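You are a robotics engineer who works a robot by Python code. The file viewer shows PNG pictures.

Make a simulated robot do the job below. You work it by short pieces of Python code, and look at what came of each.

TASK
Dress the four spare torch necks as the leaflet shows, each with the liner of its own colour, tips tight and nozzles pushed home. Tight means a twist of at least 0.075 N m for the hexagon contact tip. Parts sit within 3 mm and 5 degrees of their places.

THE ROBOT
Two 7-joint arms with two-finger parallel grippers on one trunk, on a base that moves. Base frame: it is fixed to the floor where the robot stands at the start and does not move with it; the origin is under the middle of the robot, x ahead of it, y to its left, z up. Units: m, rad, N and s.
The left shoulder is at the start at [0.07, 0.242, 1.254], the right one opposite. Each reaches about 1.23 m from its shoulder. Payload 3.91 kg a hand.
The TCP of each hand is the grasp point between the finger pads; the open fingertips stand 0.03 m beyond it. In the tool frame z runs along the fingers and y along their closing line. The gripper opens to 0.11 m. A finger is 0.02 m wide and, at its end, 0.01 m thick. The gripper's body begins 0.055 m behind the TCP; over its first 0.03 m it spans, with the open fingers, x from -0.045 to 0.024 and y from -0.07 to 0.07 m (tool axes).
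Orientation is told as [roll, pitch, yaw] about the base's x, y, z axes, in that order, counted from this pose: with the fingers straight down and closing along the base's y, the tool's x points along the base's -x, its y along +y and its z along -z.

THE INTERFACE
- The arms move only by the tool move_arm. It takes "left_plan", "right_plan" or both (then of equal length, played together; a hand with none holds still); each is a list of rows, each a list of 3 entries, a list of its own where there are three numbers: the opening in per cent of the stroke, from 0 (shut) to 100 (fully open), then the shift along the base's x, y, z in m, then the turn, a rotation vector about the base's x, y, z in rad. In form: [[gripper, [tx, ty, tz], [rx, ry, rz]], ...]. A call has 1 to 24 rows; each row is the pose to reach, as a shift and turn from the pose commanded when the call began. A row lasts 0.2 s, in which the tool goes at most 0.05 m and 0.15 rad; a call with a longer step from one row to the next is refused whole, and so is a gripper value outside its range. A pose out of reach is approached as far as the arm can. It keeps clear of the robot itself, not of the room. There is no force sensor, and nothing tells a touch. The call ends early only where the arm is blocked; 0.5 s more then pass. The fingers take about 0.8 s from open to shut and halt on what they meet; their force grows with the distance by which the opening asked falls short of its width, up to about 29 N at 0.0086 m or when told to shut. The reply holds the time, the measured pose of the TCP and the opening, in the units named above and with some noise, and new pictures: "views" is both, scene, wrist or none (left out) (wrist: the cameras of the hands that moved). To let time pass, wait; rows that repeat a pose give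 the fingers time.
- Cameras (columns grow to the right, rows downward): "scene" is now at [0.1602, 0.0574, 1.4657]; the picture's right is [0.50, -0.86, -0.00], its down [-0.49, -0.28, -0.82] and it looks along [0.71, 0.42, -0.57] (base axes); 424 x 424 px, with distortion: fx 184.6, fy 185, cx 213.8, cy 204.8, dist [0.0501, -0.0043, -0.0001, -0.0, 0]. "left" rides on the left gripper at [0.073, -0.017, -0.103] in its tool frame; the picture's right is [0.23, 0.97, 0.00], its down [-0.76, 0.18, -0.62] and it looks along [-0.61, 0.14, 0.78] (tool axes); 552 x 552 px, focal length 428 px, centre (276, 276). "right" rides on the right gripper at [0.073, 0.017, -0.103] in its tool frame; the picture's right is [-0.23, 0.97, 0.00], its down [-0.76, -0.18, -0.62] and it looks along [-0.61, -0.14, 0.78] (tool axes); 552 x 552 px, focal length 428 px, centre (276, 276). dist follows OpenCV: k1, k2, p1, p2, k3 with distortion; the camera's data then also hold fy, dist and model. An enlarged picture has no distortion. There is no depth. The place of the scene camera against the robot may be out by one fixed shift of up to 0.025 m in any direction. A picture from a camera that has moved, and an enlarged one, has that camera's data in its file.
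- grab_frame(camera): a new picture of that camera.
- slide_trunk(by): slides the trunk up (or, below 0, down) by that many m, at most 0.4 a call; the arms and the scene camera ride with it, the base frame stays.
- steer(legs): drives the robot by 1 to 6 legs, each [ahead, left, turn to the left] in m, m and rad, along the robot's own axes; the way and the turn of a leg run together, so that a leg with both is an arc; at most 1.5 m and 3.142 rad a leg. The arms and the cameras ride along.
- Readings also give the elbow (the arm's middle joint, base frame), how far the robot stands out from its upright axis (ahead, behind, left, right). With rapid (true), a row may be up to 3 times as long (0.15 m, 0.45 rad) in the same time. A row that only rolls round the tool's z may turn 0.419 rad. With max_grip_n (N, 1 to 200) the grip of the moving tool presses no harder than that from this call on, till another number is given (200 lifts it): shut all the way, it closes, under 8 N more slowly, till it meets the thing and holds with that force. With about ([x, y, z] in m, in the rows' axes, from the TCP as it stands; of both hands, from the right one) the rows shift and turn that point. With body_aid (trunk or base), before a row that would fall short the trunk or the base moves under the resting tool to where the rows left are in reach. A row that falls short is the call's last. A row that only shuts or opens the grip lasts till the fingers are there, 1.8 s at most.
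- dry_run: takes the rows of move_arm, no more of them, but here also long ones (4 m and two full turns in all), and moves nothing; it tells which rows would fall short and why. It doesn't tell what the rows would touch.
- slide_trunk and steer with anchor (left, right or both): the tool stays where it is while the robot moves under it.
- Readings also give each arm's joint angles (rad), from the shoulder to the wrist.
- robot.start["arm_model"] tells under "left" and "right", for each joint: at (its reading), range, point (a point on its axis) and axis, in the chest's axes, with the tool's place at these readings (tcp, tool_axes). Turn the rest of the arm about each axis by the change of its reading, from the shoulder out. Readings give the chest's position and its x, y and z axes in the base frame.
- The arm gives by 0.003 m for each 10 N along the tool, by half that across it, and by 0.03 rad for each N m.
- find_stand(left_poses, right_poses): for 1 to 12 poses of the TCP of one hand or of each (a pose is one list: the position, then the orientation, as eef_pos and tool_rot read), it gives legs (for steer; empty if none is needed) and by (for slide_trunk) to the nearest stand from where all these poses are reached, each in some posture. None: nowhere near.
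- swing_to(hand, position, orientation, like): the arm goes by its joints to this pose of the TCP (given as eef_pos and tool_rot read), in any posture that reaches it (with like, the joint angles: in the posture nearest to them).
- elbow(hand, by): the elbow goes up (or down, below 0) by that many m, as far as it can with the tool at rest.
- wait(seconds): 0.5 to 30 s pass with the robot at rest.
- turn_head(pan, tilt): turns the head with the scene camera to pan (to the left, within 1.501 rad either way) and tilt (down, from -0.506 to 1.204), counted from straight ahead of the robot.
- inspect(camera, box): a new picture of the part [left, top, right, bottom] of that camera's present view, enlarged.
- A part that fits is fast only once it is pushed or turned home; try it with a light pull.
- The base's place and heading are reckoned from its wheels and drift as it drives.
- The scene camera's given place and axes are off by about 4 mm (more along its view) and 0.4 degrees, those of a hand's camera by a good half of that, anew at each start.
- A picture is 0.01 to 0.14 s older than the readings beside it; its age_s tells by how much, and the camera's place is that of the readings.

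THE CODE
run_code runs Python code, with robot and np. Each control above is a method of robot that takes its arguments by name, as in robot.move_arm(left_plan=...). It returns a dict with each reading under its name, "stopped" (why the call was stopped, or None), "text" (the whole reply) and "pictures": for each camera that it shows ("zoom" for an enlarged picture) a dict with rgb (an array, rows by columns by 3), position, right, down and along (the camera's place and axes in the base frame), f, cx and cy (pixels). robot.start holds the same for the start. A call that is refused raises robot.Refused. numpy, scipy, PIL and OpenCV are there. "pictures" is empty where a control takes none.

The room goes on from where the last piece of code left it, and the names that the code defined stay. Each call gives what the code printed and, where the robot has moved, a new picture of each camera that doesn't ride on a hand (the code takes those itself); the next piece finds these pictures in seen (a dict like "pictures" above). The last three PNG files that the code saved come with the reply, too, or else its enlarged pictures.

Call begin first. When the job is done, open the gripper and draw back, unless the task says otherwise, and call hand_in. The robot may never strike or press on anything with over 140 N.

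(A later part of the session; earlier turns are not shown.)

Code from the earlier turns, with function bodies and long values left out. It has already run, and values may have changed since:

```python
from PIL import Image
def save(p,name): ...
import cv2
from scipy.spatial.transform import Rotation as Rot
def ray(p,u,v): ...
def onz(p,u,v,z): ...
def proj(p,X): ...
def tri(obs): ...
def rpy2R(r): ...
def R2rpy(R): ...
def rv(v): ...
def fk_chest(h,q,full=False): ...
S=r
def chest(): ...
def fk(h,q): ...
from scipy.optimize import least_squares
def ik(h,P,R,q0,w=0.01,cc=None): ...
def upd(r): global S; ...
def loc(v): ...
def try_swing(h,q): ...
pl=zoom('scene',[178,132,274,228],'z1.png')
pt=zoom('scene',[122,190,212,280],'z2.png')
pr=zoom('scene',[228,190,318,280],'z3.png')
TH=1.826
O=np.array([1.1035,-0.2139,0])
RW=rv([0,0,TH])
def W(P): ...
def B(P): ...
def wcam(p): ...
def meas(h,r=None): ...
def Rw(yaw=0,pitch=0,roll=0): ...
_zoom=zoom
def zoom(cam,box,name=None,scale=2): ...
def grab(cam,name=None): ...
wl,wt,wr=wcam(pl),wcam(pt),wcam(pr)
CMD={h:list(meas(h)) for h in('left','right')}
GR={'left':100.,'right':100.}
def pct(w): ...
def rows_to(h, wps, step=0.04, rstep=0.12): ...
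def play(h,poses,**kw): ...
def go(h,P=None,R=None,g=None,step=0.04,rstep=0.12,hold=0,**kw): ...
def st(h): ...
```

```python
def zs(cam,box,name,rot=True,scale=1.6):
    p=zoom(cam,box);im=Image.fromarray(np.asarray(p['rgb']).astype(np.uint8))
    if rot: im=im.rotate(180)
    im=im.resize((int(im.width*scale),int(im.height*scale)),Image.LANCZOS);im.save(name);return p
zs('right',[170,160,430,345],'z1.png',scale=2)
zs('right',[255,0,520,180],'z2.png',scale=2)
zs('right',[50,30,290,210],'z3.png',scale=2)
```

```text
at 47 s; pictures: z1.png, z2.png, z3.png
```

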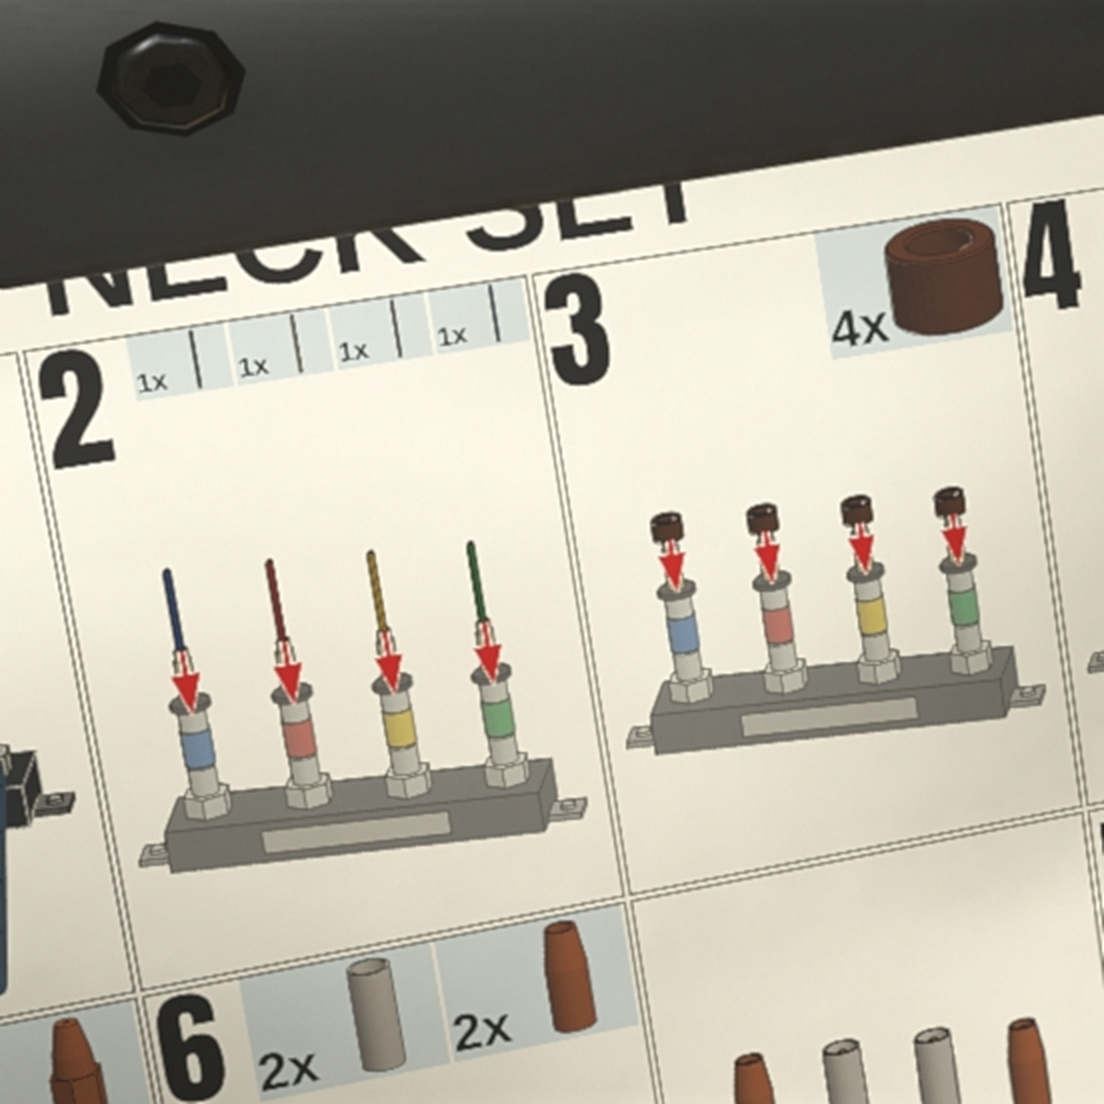

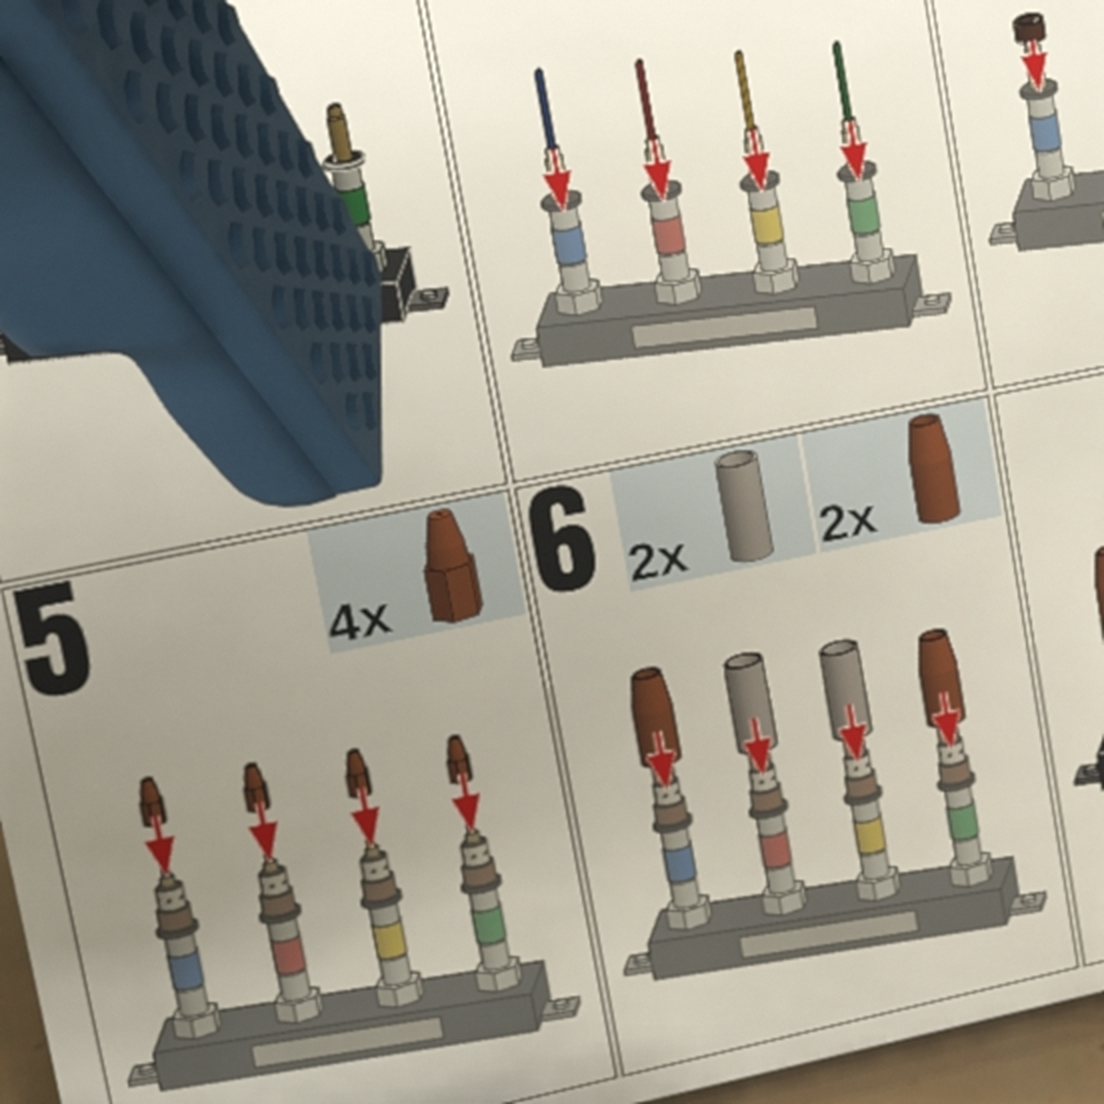

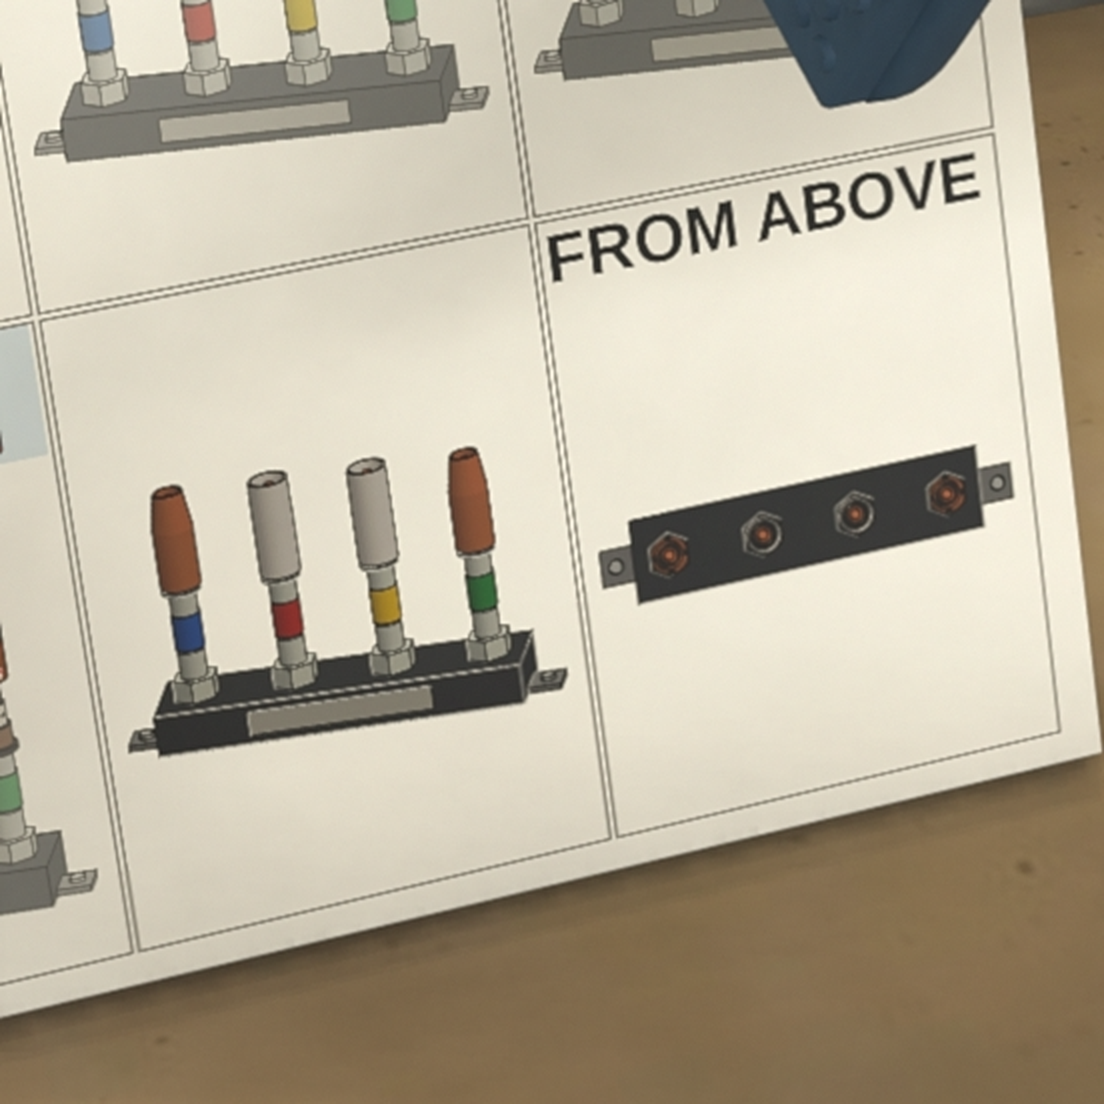

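```python
import time
go('right',[0.66,-0.23,1.16],Rw(0));go('right',[0.66,-0.23,1.10]);st('right')
t0=time.time()
for i in range(6):
    p=grab('right','r.png');print(p['position'],p['along'],p['right'])
print(time.time()-t0)
for i in range(5):
    r=upd(robot.wait(seconds=0.5));st('right');print(S['chest position'],S['robot x, y, heading'])
```

```text
right t 50.4 P [ 0.6561 -0.2303  1.1004] err_mm [-3.8847 -0.29    0.4   ] rpy [-0.004  0.003 -0.001] w 0.11 q [1.412, 0.976, -1.489, 2.114, -1.681, 1.576, -2.005]
[ 0.5852 -0.2129  1.203 ] [ 0.6038 -0.1454 -0.7837] [ 0.2268  0.9739 -0.0061]
[ 0.5852 -0.2129  1.203 ] [ 0.6038 -0.1454 -0.7837] [ 0.2268  0.9739 -0.0061]
[ 0.5852 -0.2129  1.203 ] [ 0.6038 -0.1454 -0.7837] [ 0.2268  0.9739 -0.0061]
[ 0.5852 -0.2129  1.203 ] [ 0.6038 -0.1454 -0.7837] [ 0.2268  0.9739 -0.0061]
[ 0.5852 -0.2129  1.203 ] [ 0.6038 -0.1454 -0.7837] [ 0.2268  0.9739 -0.0061]
[ 0.5852 -0.2129  1.203 ] [ 0.6038 -0.1454 -0.7837] [ 0.2268  0.9739 -0.0061]
7.267957448959351
right t 50.9 P [ 0.6574 -0.23    1.1007] err_mm [-2.5721 -0.0124  0.7   ] rpy [-0.004  0.001 -0.001] w 0.11 q [1.412, 0.976, -1.489, 2.115, -1.681, 1.576, -2.007]
[1.0976, -0.2018, 1.3481] [1.1035, -0.2139, 1.826]
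right t 51.4 P [ 0.6572 -0.23    1.1008] err_mm [-2.7656  0.0381  0.8   ] rpy [-0.005  0.002 -0.   ] w 0.11 q [1.412, 0.976, -1.489, 2.115, -1.681, 1.576, -2.005]
[1.0976, -0.2019, 1.3481] [1.1035, -0.2139, 1.826]
right t 51.9 P [ 0.6574 -0.2301  1.1007] err_mm [-2.5973 -0.1092  0.7   ] rpy [-0.004  0.002  0.   ] w 0.11 q [1.412, 0.976, -1.489, 2.115, -1.681, 1.576, -2.005]
[1.0976, -0.2017, 1.3481] [1.1035, -0.2139, 1.826]
right t 52.5 P [ 0.6573 -0.23    1.1007] err_mm [-2.6688  0.0128  0.7   ] rpy [-0.006  0.002  0.   ] w 0.11 q [1.412, 0.976, -1.489, 2.115, -1.681, 1.576, -2.005]
[1.0976, -0.2018, 1.3481] [1.1035, -0.2139, 1.826]
right t 53.0 P [ 0.6573 -0.23    1.1007] err_mm [-2.6688  0.0128  0.7   ] rpy [-0.006  0.002  0.   ] w 0.11 q [1.412, 0.976, -1.489, 2.115, -1.681, 1.576, -2.005]
[1.0976, -0.2018, 1.3481] [1.1035, -0.2139, 1.826]
at 53 s; pictures: scene, r.png
```

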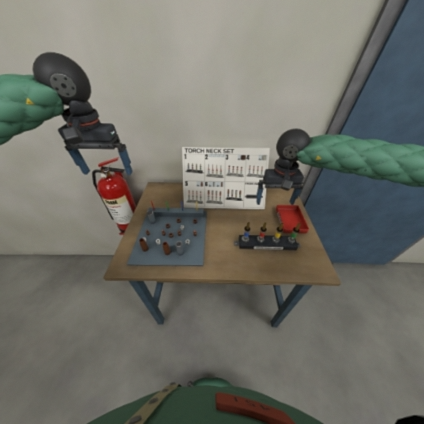

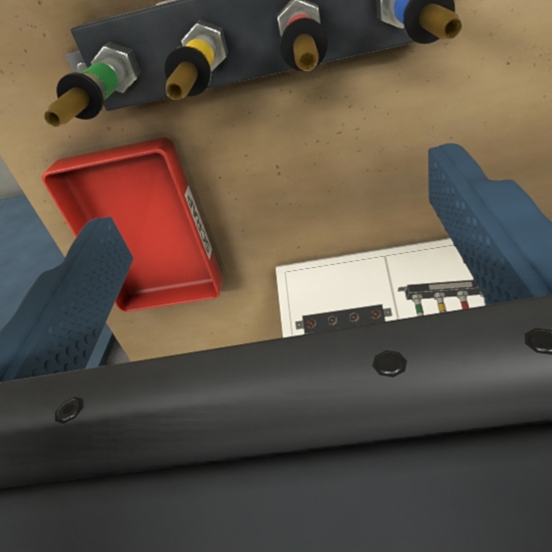

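```python
def wait(s=0.5): return upd(robot.wait(seconds=s))
def mavg(h,n=3):
    Ps=[];Rs=[]
    for i in range(n):
        wait(0.5);P,R=meas(h);Ps.append(P);Rs.append(R)
    return np.mean(Ps,0),Rot.from_matrix(np.array(Rs)).mean().as_matrix()
go('right',[0.60,-0.23,1.08]);wait();st('right')
pA=grab('right','r.png')
```

```text
right t 54.4 P [ 0.5958 -0.2311  1.0822] err_mm [-4.2388 -1.0797  2.2   ] rpy [-0.005  0.001  0.002] w 0.11 q [1.389, 1.03, -1.518, 2.244, -1.716, 1.552, -1.929]
at 54 s; pictures: scene, r.png
```

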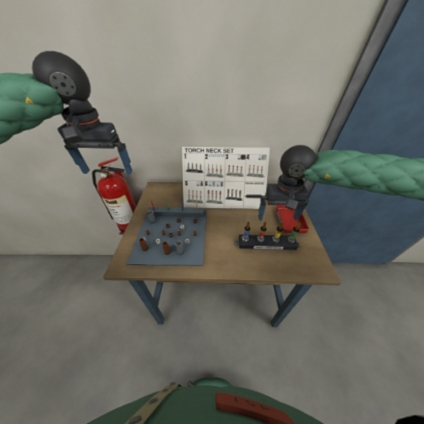

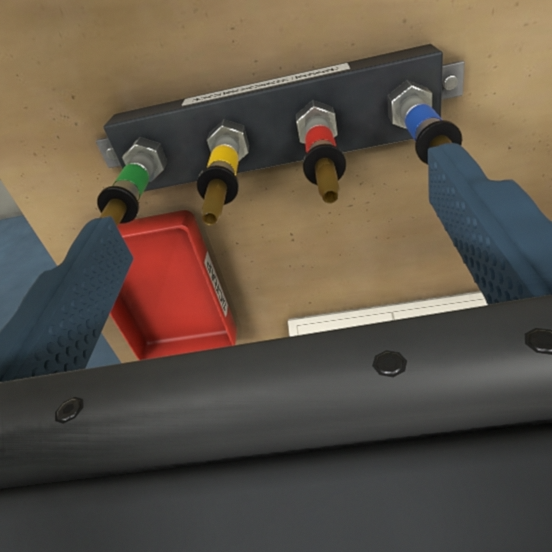

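```python
pz=zs('right',[276,115,368,207],'z1.png',scale=1.6)
print(tri([(p,307,61),(pA,331,197),(wr,361/2,320/2)]))
print(tri([(p,176,91),(pA,209,218),(wr,519/2,323/2)]))
print(tri([(p,452,29),(wr,204/2,317/2)]))
print(tri([(p,53,118),(wr,676/2,326/2)]))
print(tri([(p,307,61),(pA,331,197)]),tri([(p,176,91),(pA,209,218)]))
```

```text
(array([ 0.6333, -0.2059,  0.9952]), [0.005654412927827865, 0.007067785695181202, 0.012545133039171916])
(array([ 0.625 , -0.2642,  1.0088]), [0.0037024406294366183, 0.008036339713855983, 0.00981488212557036])
(array([ 0.6391, -0.1398,  0.9924]), [0.009606468787036599, 0.009606468787036762])
(array([ 0.6221, -0.3166,  1.0192]), [0.0029984504865833155, 0.0029984504865834473])
(array([ 0.632 , -0.2104,  0.9864]), [7.632367893105472e-05, 7.632367893111056e-05]) (array([ 0.6313, -0.2757,  0.9835]), [0.0005619010324479698, 0.0005619010324478298])
at 54 s; pictures: z1.png
```

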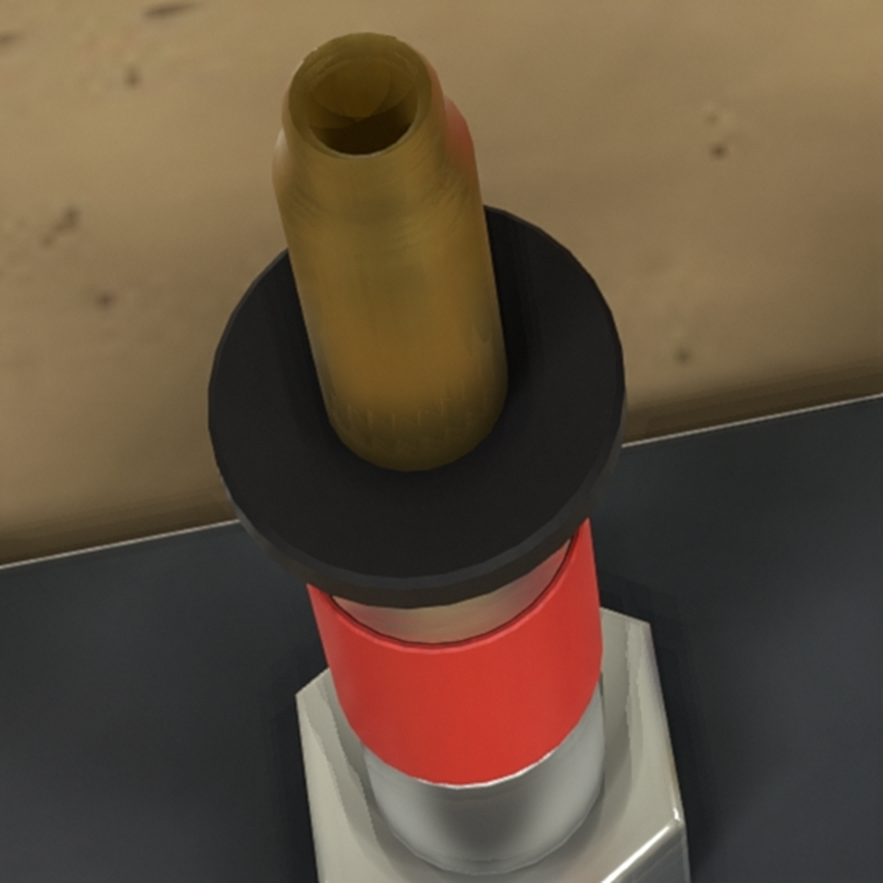

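```python
def shot(h,n=2):
    P,R=mavg(h,n);p=grab(h);Pl,Rl=meas(h)
    p['P']=P;p['R']=R;p['Pl']=Pl;p['Rl']=Rl;p['h']=h
    return p
CAL=[]
go('right',[0.72,-0.13,1.10])
for yaw,zz in [(0.7,1.10),(0,1.10),(-0.8,1.10),(-1.6,1.10),(-2.4,1.10),(-3.1,1.10)]:
    go('right',[0.72,-0.13,zz],Rw(yaw),rstep=0.14);wait();CAL.append(shot('right'));st('right')
Image.fromarray(np.vstack([np.hstack([c['rgb'] for c in CAL[:3]]),np.hstack([c['rgb'] for c in CAL[3:]])])).save('m.png')
for c in CAL:
    print(c['Rl'].T@(c['position']-c['Pl']),c['Rl'].T@c['along'],c['Rl'].T@c['right'])
```

```text
right t 59.4 P [ 0.7167 -0.1303  1.0994] err_mm [-3.2929 -0.3491 -0.6   ] rpy [-0.002  0.002  0.701] w 0.11 q [1.459, 0.754, -1.527, 1.955, -1.67, 1.569, -2.642]
right t 62.3 P [ 0.7172 -0.1306  1.0999] err_mm [-2.8343 -0.5721 -0.1   ] rpy [ 0.002  0.004 -0.   ] w 0.11 q [1.433, 0.752, -1.496, 1.951, -1.676, 1.587, -1.948]
right t 65.5 P [ 0.7173 -0.1302  1.0994] err_mm [-2.7333 -0.185  -0.6   ] rpy [-0.004  0.001 -0.798] w 0.11 q [1.412, 0.75, -1.473, 1.95, -1.688, 1.602, -1.15]
right t 68.7 P [ 0.7163 -0.1304  1.1005] err_mm [-3.7304 -0.4416  0.5   ] rpy [-0.006  0.003 -1.601] w 0.11 q [1.379, 0.749, -1.431, 1.95, -1.7, 1.623, -0.353]
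right t 71.8 P [ 0.7161 -0.1302  1.1001] err_mm [-3.8734 -0.1976  0.1   ] rpy [-0.005 -0.001 -2.4  ] w 0.11 q [1.351, 0.747, -1.403, 1.951, -1.719, 1.641, 0.445]
right t 74.7 P [ 0.7167 -0.13    1.1   ] err_mm [-3.3139 -0.0336  0.    ] rpy [-0.002 -0.002 -3.095] w 0.11 q [1.337, 0.744, -1.381, 1.951, -1.724, 1.656, 1.138]
[ 0.0717  0.0174 -0.1033] [-0.6067 -0.1421  0.7821] [-0.2259  0.9741  0.0016]
[ 0.0727  0.0178 -0.1038] [-0.6073 -0.1415  0.7818] [-0.2251  0.9743  0.0015]
[ 0.0726  0.0181 -0.102 ] [-0.606  -0.1445  0.7822] [-0.2287  0.9734  0.0027]
[ 0.0749  0.0185 -0.1029] [-0.6066 -0.1416  0.7822] [-0.2266  0.974   0.0005]
[ 0.0761  0.0176 -0.1032] [-0.6057 -0.1412  0.783 ] [-0.228   0.9736 -0.0007]
[ 0.0754  0.0159 -0.1023] [-0.6059 -0.1416  0.7828] [-0.2283  0.9735 -0.0006]
at 75 s; pictures: scene, m.png
```

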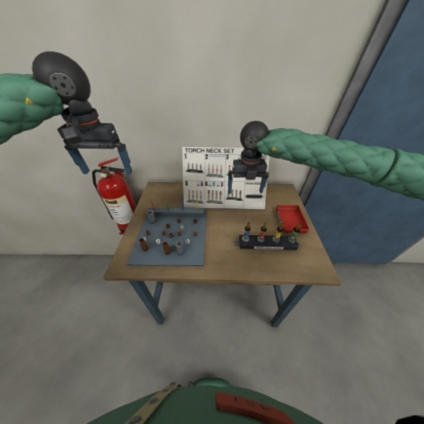

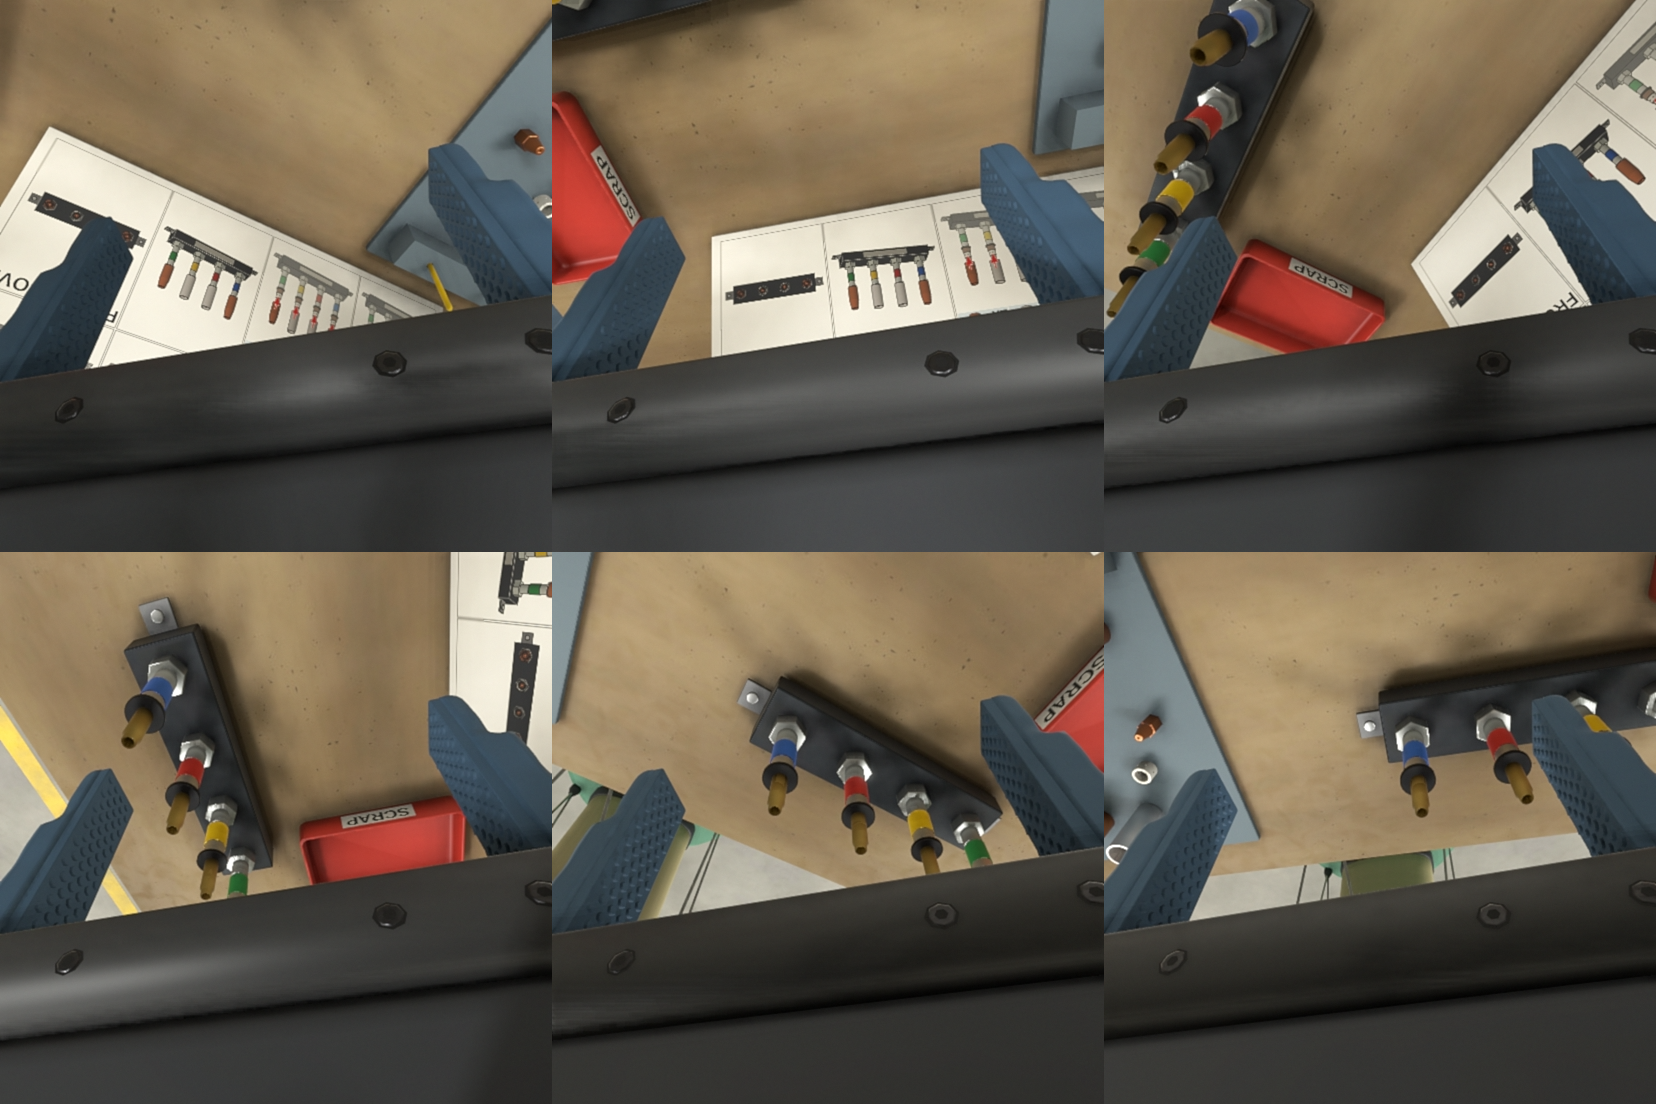

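```python
go('right',[0.76,-0.10,1.10])
for yaw,zz in [(-3.1,0.99),(-2.0,0.99),(-1.0,0.99),(0,0.99),(0,0.93),(-1.6,0.93),(-3.1,0.93)]:
    go('right',[0.76,-0.08,zz],Rw(yaw),rstep=0.14);wait();CAL.append(shot('right'));st('right')
for i in range(4):
    wait();p=grab('right');P,R=meas('right');print(p['position'],p['along'],P,R2rpy(R))
Image.fromarray(np.vstack([np.hstack([c['rgb'] for c in CAL[7:10]]),np.hstack([c['rgb'] for c in CAL[10:13]])])).save('m.png')
for c in CAL:
    print(c['Rl'].T@(c['position']-c['Pl']),c['Rl'].T@c['along'],c['Rl'].T@c['right'])
```

```text
right t 78.3 P [ 0.7579 -0.0795  0.9915] err_mm [-2.1218  0.5046  1.5   ] rpy [-0.002 -0.002 -3.095] w 0.11 q [1.251, 0.62, -1.457, 1.787, -1.845, 1.548, 1.108]
right t 81.8 P [ 0.7573 -0.0798  0.9909] err_mm [-2.7066  0.2438  0.9   ] rpy [-0.007  0.001 -1.999] w 0.11 q [1.309, 0.623, -1.534, 1.782, -1.806, 1.494, 0.021]
right t 85.2 P [ 0.7572 -0.0796  0.9891] err_mm [-2.7781  0.3658 -0.9   ] rpy [-0.004 -0.001 -1.002] w 0.11 q [1.351, 0.62, -1.592, 1.782, -1.784, 1.463, -0.963]
right t 88.7 P [ 0.7583 -0.0799  0.9919] err_mm [-1.7137  0.0881  1.9   ] rpy [-0.003 -0.004 -0.002] w 0.11 q [1.403, 0.621, -1.653, 1.789, -1.756, 1.422, -1.953]
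right t 91.2 P [ 0.7573 -0.0804  0.9307] err_mm [-2.6645 -0.3873  0.7   ] rpy [-0.007  0.    -0.003] w 0.11 q [1.346, 0.604, -1.693, 1.742, -1.81, 1.36, -1.963]
right t 95.5 P [ 0.7579 -0.0798  0.9306] err_mm [-2.1007  0.1891  0.6   ] rpy [-0.001 -0.002 -1.6  ] w 0.11 q [1.25, 0.607, -1.567, 1.738, -1.869, 1.436, -0.389]
right t 100.1 P [ 0.7588 -0.0811  0.9314] err_mm [-1.1921 -1.0814  1.4   ] rpy [ 0.    -0.002 -3.098] w 0.11 q [1.143, 0.602, -1.426, 1.74, -1.937, 1.525, 1.077]
[ 0.8314 -0.094   1.0332] [-0.615   0.1153 -0.7801] [ 0.7588 -0.0811  0.9314] [ 0.    -0.002 -3.098]
[ 0.8314 -0.094   1.0332] [-0.615   0.1153 -0.7801] [ 0.7588 -0.0811  0.9313] [ 0.    -0.002 -3.098]
[ 0.8314 -0.094   1.0332] [-0.615   0.1153 -0.7801] [ 0.7588 -0.0811  0.9314] [ 0.    -0.002 -3.098]
[ 0.8314 -0.094   1.0332] [-0.615   0.1153 -0.7801] [ 0.7588 -0.0811  0.9314] [ 0.    -0.002 -3.098]
[ 0.0717  0.0174 -0.1033] [-0.6067 -0.1421  0.7821] [-0.2259  0.9741  0.0016]
[ 0.0727  0.0178 -0.1038] [-0.6073 -0.1415  0.7818] [-0.2251  0.9743  0.0015]
[ 0.0726  0.0181 -0.102 ] [-0.606  -0.1445  0.7822] [-0.2287  0.9734  0.0027]
[ 0.0749  0.0185 -0.1029] [-0.6066 -0.1416  0.7822] [-0.2266  0.974   0.0005]
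[ 0.0761  0.0176 -0.1032] [-0.6057 -0.1412  0.783 ] [-0.228   0.9736 -0.0007]
[ 0.0754  0.0159 -0.1023] [-0.6059 -0.1416  0.7828] [-0.2283  0.9735 -0.0006]
[ 0.0724  0.0174 -0.1017] [-0.6073 -0.1421  0.7817] [-0.2291  0.9734 -0.001 ]
[ 0.0741  0.0186 -0.1022] [-0.6053 -0.1407  0.7836] [-0.2274  0.9738 -0.0007]
[ 0.0733  0.0168 -0.1042] [-0.6049 -0.1432  0.7833] [-0.2279  0.9736  0.0019]
[ 0.0729  0.0169 -0.0999] [-0.6063 -0.141   0.7826] [-0.2277  0.9737 -0.0009]
[ 0.0722  0.0173 -0.1012] [-0.6068 -0.1377  0.7828] [-0.2258  0.9742 -0.0037]
[ 0.0733  0.0182 -0.1011] [-0.6064 -0.141   0.7826] [-0.2255  0.9742  0.0008]
[ 0.0717  0.0161 -0.1019] [-0.6078 -0.142   0.7813] [-0.2267  0.9739  0.0006]
at 102 s; pictures: scene, m.png
```

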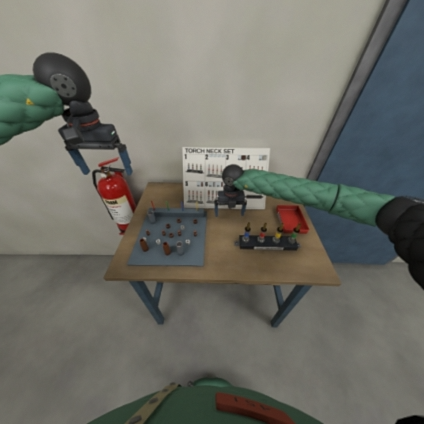

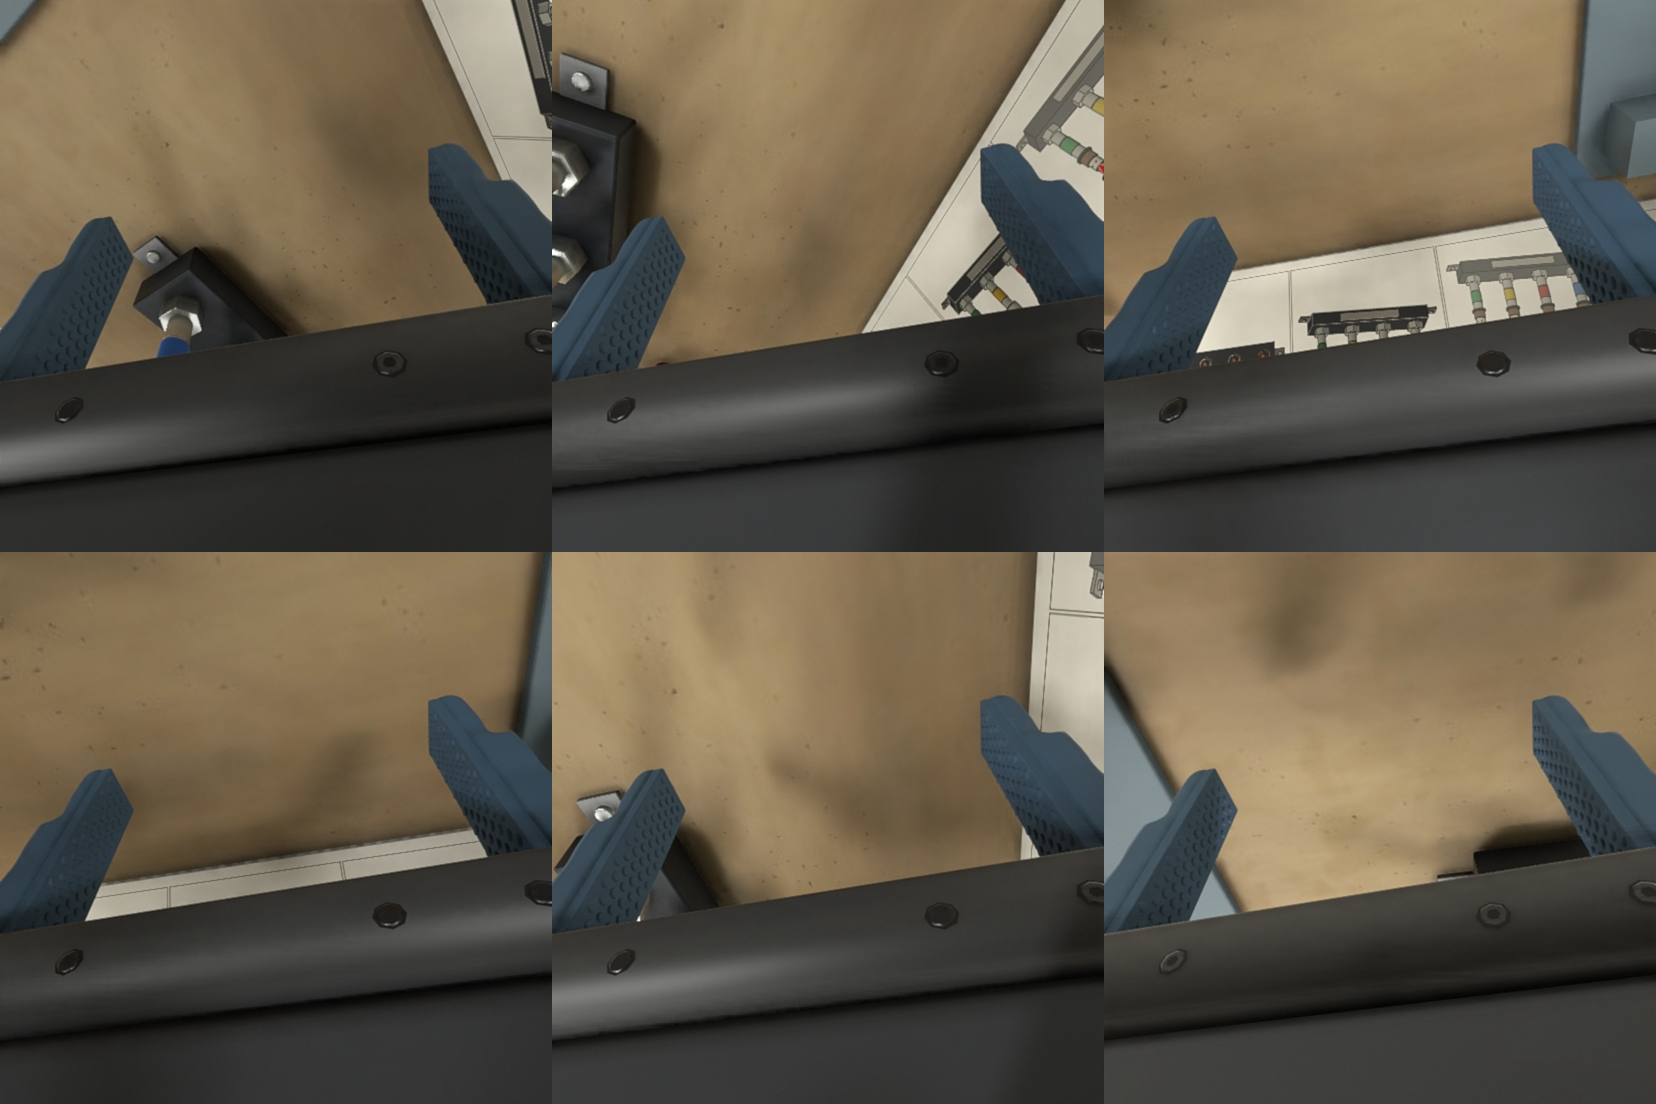

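```python
from scipy import ndimage as ndi
def camR(p): 
    M=np.array([p['right'],p['down'],p['along']]).T;U,_,Vt=np.linalg.svd(M);return U@Vt
def projN(p,X):
    d=(np.asarray(X)-p['position'])@camR(p)
    return np.stack([p['cx']+p['f']*d[...,0]/d[...,2],p['cy']+p['f']*d[...,1]/d[...,2]],-1)
# pixel convention: continuous coords, pixel i covers [i,i+1) -> array index = u-0.5
gx=np.arange(0.52,0.87,0.0004);gy=np.arange(-0.33,0.04,0.0004)
def rect(p,z):
    G=np.stack(np.meshgrid(gx,gy,indexing='ij'),-1);G=np.concatenate([G,np.full(G.shape[:2]+(1,),z)],-1)
    uv=(projN(p,G)-0.5).astype(np.float32)
    rgb=np.asarray(p['rgb']).astype(np.float32)
    wood=(rgb[...,0]>rgb[...,2]*1.2)&(rgb[...,1]>rgb[...,0]*0.68)&(rgb[...,1]<rgb[...,0]*0.92)&(rgb[...,0]>70)&(rgb[...,2]>rgb[...,0]*0.42)
    wood=ndi.binary_erosion(ndi.binary_closing(wood,iterations=2),iterations=5)
    g=np.log(rgb.mean(-1)+5)
    im=cv2.remap(g,uv[...,0],uv[...,1],cv2.INTER_CUBIC);m=cv2.remap(wood.astype(np.uint8),uv[...,0],uv[...,1],cv2.INTER_NEAREST)>0
    m&=((G-p['position'])@p['along']>0.05)
    mf=m.astype(np.float32)
    hp=ndi.gaussian_filter(im*mf,1.3)/(ndi.gaussian_filter(mf,1.3)+1e-6)-ndi.gaussian_filter(im*mf,5)/(ndi.gaussian_filter(mf,5)+1e-6)
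    return (hp*mf).astype(np.float32),m
def matchall(cams,z,sr=25,hw=30):
    RC=[rect(c,z) for c in cams];M=[]
    for i in range(len(cams)):
        for j in range(i+1,len(cams)):
            (a,ma),(b,mb)=RC[i],RC[j]
            for x in range(hw+sr,len(gx)-hw-sr,40):
                for y in range(hw+sr,len(gy)-hw-sr,40):
                    if ma[x-hw:x+hw+1,y-hw:y+hw+1].mean()<0.95 or mb[x-hw:x+hw+1,y-hw:y+hw+1].mean()<0.9: continue
                    c=cv2.matchTemplate(b[x-hw-sr:x+hw+sr+1,y-hw-sr:y+hw+sr+1],a[x-hw:x+hw+1,y-hw:y+hw+1],cv2.TM_CCOEFF_NORMED)
                    k,l=np.unravel_index(c.argmax(),c.shape)
                    if c[k,l]<0.6 or min(k,l)<1 or max(k,l)>2*sr-1: continue
                    dk=0.5*(c[k-1,l]-c[k+1,l])/(c[k-1,l]-2*c[k,l]+c[k+1,l]);dl=0.5*(c[k,l-1]-c[k,l+1])/(c[k,l-1]-2*c[k,l]+c[k,l+1])
                    Xa=np.array([gx[x],gy[y],z]);Xb=Xa+np.array([k+dk-sr,l+dl-sr,0])*0.0004
                    M.append((i,j,*projN(cams[i],Xa),*projN(cams[j],Xb),c[k,l]))
    return np.array(M)
M=matchall(CAL,0.852);print(len(M))
def corr(p,x):
    q=dict(p);Rc=camR(p);q['position']=p['position']+Rc@x[:3];Rn=Rc@rv(x[3:6])
    q['right'],q['down'],q['along']=Rn.T;return q
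def onzN(p,uv,z):
    d=np.c_[(uv[:,0]-p['cx'])/p['f'],(uv[:,1]-p['cy'])/p['f'],np.ones(len(uv))]@camR(p).T
    return p['position']+d*((z-p['position'][2])/d[:,2])[:,None]
def resM(cams,z,M):
    A=np.zeros((len(M),3));Bq=A.copy()
    for i,c in enumerate(cams):
        k=M[:,0]==i;A[k]=onzN(c,M[k,2:4],z);k=M[:,1]==i;Bq[k]=onzN(c,M[k,4:6],z)
    return (A-Bq)[:,:2].ravel()*1000
s=least_squares(lambda x:resM([corr(c,x) for c in CAL],x[6],M),[0,0,0,0,0,0,0.852],loss='soft_l1',f_scale=0.3,x_scale=0.001)
print('A',s.x,np.median(abs(s.fun)),np.percentile(abs(s.fun),90))
def fromtcp(c):
    q=dict(c);q['position']=c['P']+c['R']@np.array([0.073,0.017,-0.103])
    for k,v in dict(right=[-0.227,0.9739,0],down=[-0.7622,-0.1777,-0.6225],along=[-0.6063,-0.1413,0.7826]).items(): q[k]=c['R']@np.array(v)
    return q
CB=[fromtcp(c) for c in CAL]
s2=least_squares(lambda x:resM([corr(c,x) for c in CB],x[6],M),[0,0,0,0,0,0,0.852],loss='soft_l1',f_scale=0.3,x_scale=0.001)
print('B',s2.x,np.median(abs(s2.fun)),np.percentile(abs(s2.fun),90))
```

```text
3760
A [ 0.0007  0.0638 -0.0803  0.0006  0.007  -0.0028  0.9521] 0.5621447026850079 1.5694901203544638
B [ 0.0046  0.0667 -0.0864  0.0004 -0.0098  0.0062  0.955 ] 0.4409728999901705 1.1195078735202206
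at 102 s; pictures: none, as the robot has not moved
```

```python
def fitmount(cams,M):
    s=least_squares(lambda x:np.r_[resM([corr(c,x) for c in cams],x[6],M),(camR(cams[0])@x[:3])[2]*1e5],[0,0,0,0,0,0,0.852],loss='soft_l1',f_scale=0.3,x_scale=0.001)
    print(s.x,np.median(abs(s.fun)),np.percentile(abs(s.fun),90));return s.x
xa=fitmount(CAL,M);xb=fitmount(CB,M)
def perview(cams,x,M,sp=1.0,sr=2.0):
    n=len(cams);C0=[corr(c,x) for c in cams]
    def app(y):
        out=[]
        for i,c in enumerate(C0):
            q=dict(c);q['position']=c['position']+y[6*i:6*i+3]/1000;Rn=rv(y[6*i+3:6*i+6]/1000)@camR(c);q['right'],q['down'],q['along']=Rn.T;out.append(q)
        return out
    wv=np.tile([1/sp]*3+[1/sr]*3,n)*0.3
    s=least_squares(lambda y:np.r_[resM(app(y),x[6],M),y*wv],np.zeros(6*n),loss='soft_l1',f_scale=0.2)
    print(np.median(abs(s.fun)));print(s.x.reshape(-1,6).round(2));return app(s.x)
CA2=perview(CAL,xa,M);CB2=perview(CB,xb,M)
```

```text
[ 0.0008 -0.0007 -0.0006 -0.0016  0.0072 -0.002   0.8494] 0.5674828070494284 1.7224276982684832
[ 0.0052 -0.0015 -0.0012 -0.0007 -0.0124  0.0092  0.8461] 0.4314126557706244 1.2665919147621039
0.04213745531073121
[[-1.1   1.93 -1.21 -5.53 -3.25 -0.81]
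 [ 0.69  2.06 -1.72 -5.33  0.51 -0.23]
 [ 1.17  1.28  0.35 -0.27  3.76  0.75]
 [ 1.72 -2.2  -0.93  4.98  4.36 -0.41]
 [-0.16 -2.59 -1.51  5.78  1.98  0.58]
 [-0.89 -2.19 -0.78  6.26 -1.53  0.4 ]
 [-0.75 -1.02 -0.05  5.62 -3.46  1.46]
 [ 0.12 -1.19 -0.05  3.98  4.44  0.15]
 [ 2.55  1.26 -0.87 -0.77  3.64  1.06]
 [-0.43  1.85  1.05 -6.38  1.85  1.36]
 [-0.19  1.52  1.01 -6.16  1.17  0.32]
 [ 0.37 -0.01  1.44  1.41  5.   -0.64]
 [-0.65 -1.52  0.03  4.05 -3.04 -0.42]]
0.042861911422196336
[[ 0.13  0.17  0.29  0.99 -1.02  0.27]
 [-0.02 -0.22  0.38  0.33 -1.34  1.61]
 [-0.47 -0.1   0.53  0.78  0.1  -1.09]
 [ 0.05 -0.12 -0.01  1.04 -1.3  -0.18]
 [ 0.19  0.81 -0.21 -2.12 -1.73 -0.47]
 [ 0.74  1.02 -0.28 -2.08  0.61 -0.93]
 [-0.59  0.3  -1.61 -2.58  0.35 -1.74]
 [ 0.33 -0.1  -1.1  -0.9  -2.87 -0.33]
 [ 0.28 -0.3   0.07  1.12 -1.3   0.09]
 [-0.09 -1.63 -2.21  1.74  0.38  0.51]
 [ 0.8  -1.53 -1.71  4.51 -0.58  1.24]
 [-0.5  -0.06 -1.51 -1.2  -1.27  0.71]
 [-1.24  1.05 -1.98 -2.1   0.88 -0.42]]
at 102 s; pictures: none, as the robot has not moved
```

```python
def joint(cams,M,sp=0.7,sr=1.5):
    n=len(cams)
    def app(y):
        out=[]
        for i,c in enumerate(cams):
            c=corr(c,y[:6]/1000);d=y[7+6*i:13+6*i]/1000
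            q=dict(c);q['position']=c['position']+d[:3];Rn=rv(d[3:])@camR(c);q['right'],q['down'],q['along']=Rn.T;out.append(q)
        return out
    wv=np.tile([1/sp]*3+[1/sr]*3,n)*0.3
    def f(y):
        r=resM(app(y),0.85+y[6]/1000,M);r=r/(1+(r/0.15)**2)**0.25
        return np.r_[r,y[7:]*wv,y[:3]*0.3/2.5,y[3:6]*0.3/6]
    s=least_squares(f,np.zeros(7+6*n))
    print(np.median(abs(s.fun)),s.x[:7]);print(s.x[7:].reshape(-1,6).round(2),s.x[7:].reshape(-1,6).std(0));return s.x,app(s.x)
ya,CA2=joint(CAL,M);yb,CB2=joint(CB,M)
```

```text
0.04097937769800538 [ 3.3918 -0.6186 -0.7591 -0.4804 -1.898  -0.3627 -1.69  ]
[[-0.11 -0.09 -0.42 -0.01 -0.21 -0.99]
 [ 0.4   0.16 -0.9  -0.14 -0.39 -0.55]
 [-0.1   0.68  0.97  0.98 -0.21  0.34]
 [ 0.34 -1.09 -0.51  1.02  0.18 -0.62]
 [-0.67 -0.71 -0.9  -0.5   0.46  0.44]
 [-0.15 -0.31 -0.07 -0.    0.73  0.31]
 [ 0.49  0.58  0.    0.16 -1.39  1.17]
 [-0.65  0.07  0.01 -0.51  0.5  -0.13]
 [ 1.28  0.77 -0.86 -0.04 -1.68  0.83]
 [-0.42 -0.11  1.08 -1.32  0.48  1.06]
 [-0.2  -0.48  0.77 -1.    0.05  0.02]
 [-0.76  0.53  1.11 -0.89  0.29 -1.05]
 [ 0.55 -0.   -0.27 -1.   -1.02 -0.9 ]] [0.5659 0.5372 0.7247 0.6942 0.7329 0.7429]
0.040992766557434446 [ 3.6293 -0.5207 -0.5067 -0.3347 -3.5846  1.6249  0.0478]
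[[ 0.23  0.46  0.24 -0.44 -1.58  0.4 ]
 [ 0.16  0.35  0.26 -1.42 -1.35  1.73]
 [-0.08  0.38  0.37 -0.21  0.58 -0.94]
 [ 0.77  0.05 -0.16  1.29 -0.34 -0.04]
 [ 0.89  0.32 -0.25 -0.09 -1.46 -0.42]
 [ 1.12  0.29 -0.36  0.17 -0.27 -0.95]
 [-0.97 -0.42 -0.46 -0.72  0.09 -1.61]
 [ 0.45 -0.27  0.01  0.01 -1.07 -0.29]
 [ 0.07  0.16  1.19  0.06  0.11  0.13]
 [-0.77 -0.95 -1.06 -0.55  0.92  0.48]
 [ 0.08 -0.68  0.05  1.37 -0.2   0.97]
 [-0.4   0.    0.32 -0.84  0.58  0.66]
 [-1.55  0.3  -0.17 -0.19  0.87 -0.36]] [0.7349 0.4287 0.5101 0.7453 0.8475 0.858 ]
at 102 s; pictures: none, as the robot has not moved
```

```python
MOUNT={'right':(ya[:6]/1000,yb[:6]/1000),'left':(np.zeros(6),np.zeros(6))}
NOM={'right':dict(position=[0.073,0.017,-0.103],right=[-0.227,0.9739,0],down=[-0.7622,-0.1777,-0.6225],along=[-0.6063,-0.1413,0.7826]),
     'left':dict(position=[0.073,-0.017,-0.103],right=[0.227,0.9739,0],down=[-0.7622,0.1777,-0.6225],along=[-0.6063,0.1413,0.7826])}
def handcam(h):
    c={k:np.array(v,float) for k,v in NOM[h].items()};c=corr(c,MOUNT[h][1]);return c['position'],camR(c)
def fuse(p,h):
    # fuse camera data and TCP reading; adds the hand pose P,R that goes with the camera pose
    a=corr(p,MOUNT[h][0]);t,Rc=handcam(h);P,R=meas(h)
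    pos=(a['position']+P+R@t)/2;Rm=Rot.from_matrix(np.array([camR(a),R@Rc])).mean().as_matrix()
    q=dict(p);q['position']=pos;q['right'],q['down'],q['along']=Rm.T;q['R']=Rm@Rc.T;q['P']=pos-q['R']@t;q['h']=h;q['raw']={k:p[k] for k in('position','right','down','along')}
    return q
def G(h,name=None): return fuse(grab(h,name),h)
def Z(h,box): return fuse(zoom(h,box),h)
print(handcam('right'))
go('right',[0.76,-0.08,1.08]);go('right',None,Rw(0),rstep=0.14)
go('left',[0.58,0.55,1.22])
TV=[]
for P in ([0.62,0.19,1.06],[0.70,0.19,1.06],[0.77,0.19,1.06]):
    go('right',P);wait();TV.append(G('right'))
st('right');st('left')
Image.fromarray(np.hstack([c['rgb'] for c in TV])).save('m.png')
```

```text
(array([ 0.0729,  0.0207, -0.1031]), array([[-0.2304, -0.7616, -0.6057],
       [ 0.9731, -0.1792, -0.1449],
       [ 0.0018, -0.6228,  0.7824]]))
right t 115.7 P [0.7674 0.1878 1.0601] err_mm [-2.6461 -2.2313  0.1   ] rpy [-0.005  0.003  0.001] w 0.11 q [1.398, 0.168, -1.527, 1.504, -1.749, 1.573, -1.806]
left t 115.7 P [0.5791 0.5498 1.2198] err_mm [-0.9451 -0.1701 -0.2   ] rpy [-0.002  0.002  0.002] w 0.1101 q [1.15, 1.52, -1.004, 2.105, -1.52, 1.703, -2.56]
at 116 s; pictures: scene, m.png
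```

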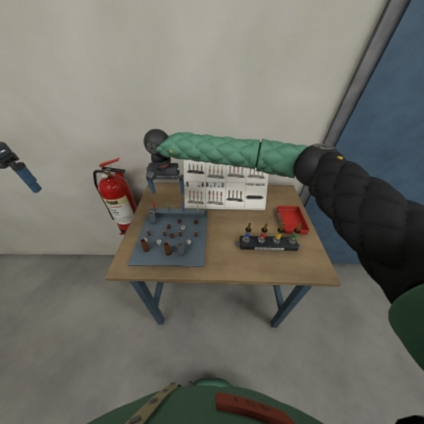

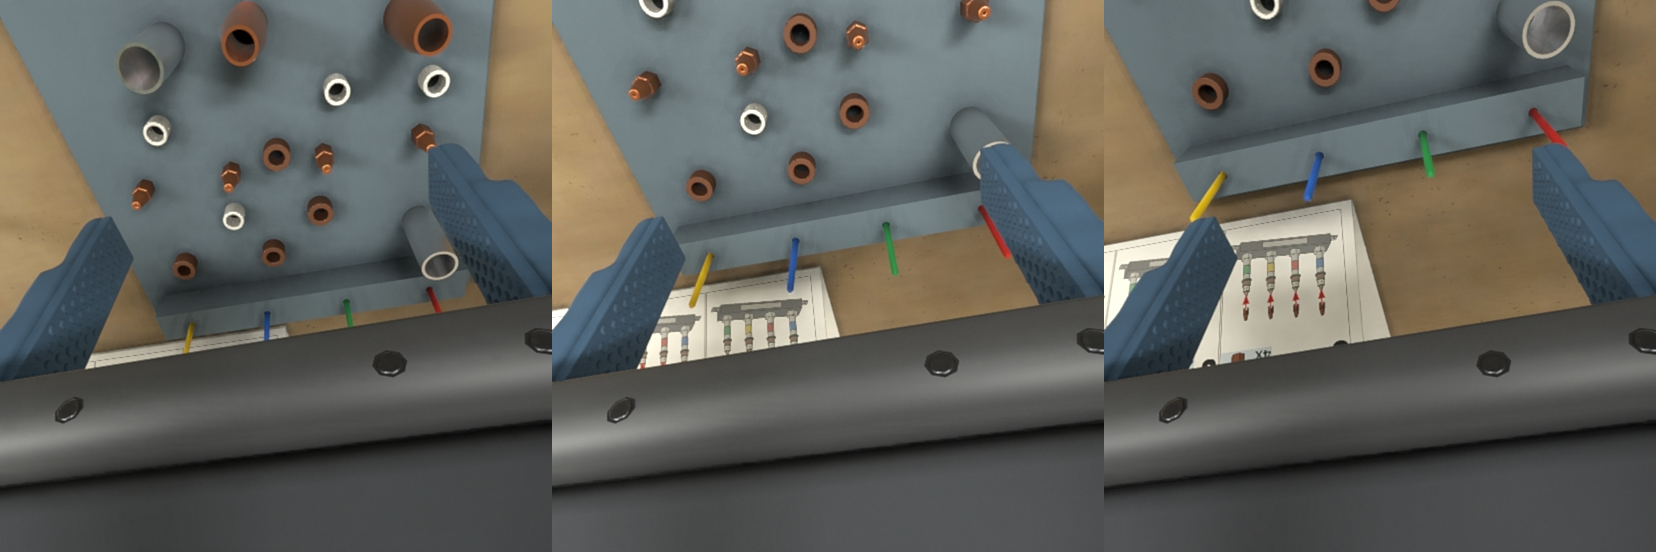

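```python
def frame(zd,xd):
    z=np.array(zd,float);z/=np.linalg.norm(z);x=np.array(xd,float);x-=z*(x@z);x/=np.linalg.norm(x);return np.array([x,np.cross(z,x),z]).T
def obs_pose(cam,tgt,up=0.36,side=0.12):
    d=np.array(tgt)-np.array(cam);az=np.arctan2(d[1],d[0]);el=np.arctan2(d[2],np.hypot(d[0],d[1]))
    az+=side;el+=up
    R=frame([np.cos(az)*np.cos(el),np.sin(az)*np.cos(el),np.sin(el)],[0,0,1])
    return np.array(cam)-R@np.array(NOM['left']['position']),R
PO,RO=obs_pose([0.42,0.03,1.005],[0.632,-0.235,0.99])
t,Rc=handcam('left');cc=dict(position=PO+RO@t,f=428,cx=276,cy=276);cc['right'],cc['down'],cc['along']=(RO@Rc).T
print(PO,RO,projN(cc,[[0.632,y,0.985] for y in(-0.145,-0.21,-0.275,-0.34)]))
q,e=ik('left',B(PO),RW@RO,np.array([1.0,1.0,-1.3,2.1,-1,0.8,0.5]));print(q,e,[W(x) for x in fk('left',q)[2][3:]])
go('right',[0.70,0.0,1.10]);go('right',[0.62,-0.21,1.10])
```

```text
[ 0.4941 -0.0666  0.9676] [[-0.2217 -0.7005  0.6784]
 [ 0.2176 -0.7137 -0.6658]
 [ 0.9505  0.      0.3106]] [[198.8692 138.5489]
 [269.5417 149.4214]
 [320.795  157.3063]
 [359.6661 163.2863]]
[ 0.1861  0.5916 -1.1253  2.1393 -1.6751 -0.4769 -1.1396] 0.00040208395289684023 [array([0.1741, 0.5223, 0.8956]), array([0.2457, 0.376 , 0.8768]), array([0.3654, 0.06  , 0.9086]), array([0.4027, 0.0234, 0.9256])]
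at 120 s; pictures: scene
```

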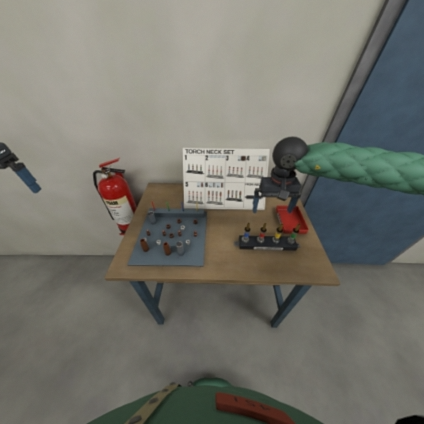

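```python
def swing(h,P,R,like=None):
    kw=dict(like=list(map(float,like))) if like is not None else {}
    r=upd(robot.swing_to(hand=h,position=B(P).tolist(),orientation=R2rpy(RW@R).tolist(),**kw));CMD[h]=[np.array(P,float),R.copy()];wait();st(h);print('elbow',W(S[h+'_elbow']))
Pm=np.array([0.46,0.05,1.15])
q2,e=ik('left',B(Pm),RW@RO,np.array([0.4,0.9,-1.1,2.1,-1.6,0.3,-1.0]));print(q2,e,[W(x) for x in fk('left',q2)[2][3:]])
swing('left',Pm,RO,q2)
```

```text
[ 0.2554  0.8736 -1.0027  2.4833 -1.2803 -0.4864 -1.3221] 0.08027543241794742 [array([0.1826, 0.6392, 1.    ]), array([0.2527, 0.4909, 1.0025]), array([0.351 , 0.1728, 1.0682]), array([0.3873, 0.136 , 1.0871])]
Traceback (most recent call last):
  File "code28", line 7, in <module>
    swing('left',Pm,RO,q2)
    ~~~~~^^^^^^^^^^^^^^^^^
  File "code28", line 4, in swing
    r=upd(robot.swing_to(hand=h,position=B(P).tolist(),orientation=R2rpy(RW@R).tolist(),**kw));CMD[h]=[np.array(P,float),R.copy()];wait();st(h);print('elbow',W(S[h+'_elbow']))
          ~~~~~~~~~~~~~~^^^^^^^^^^^^^^^^^^^^^^^^^^^^^^^^^^^^^^^^^^^^^^^^^^^^^^^^^^^^^^^^^^^^^
Refused: it found no way there; nothing moved
at 120 s; pictures: scene
```

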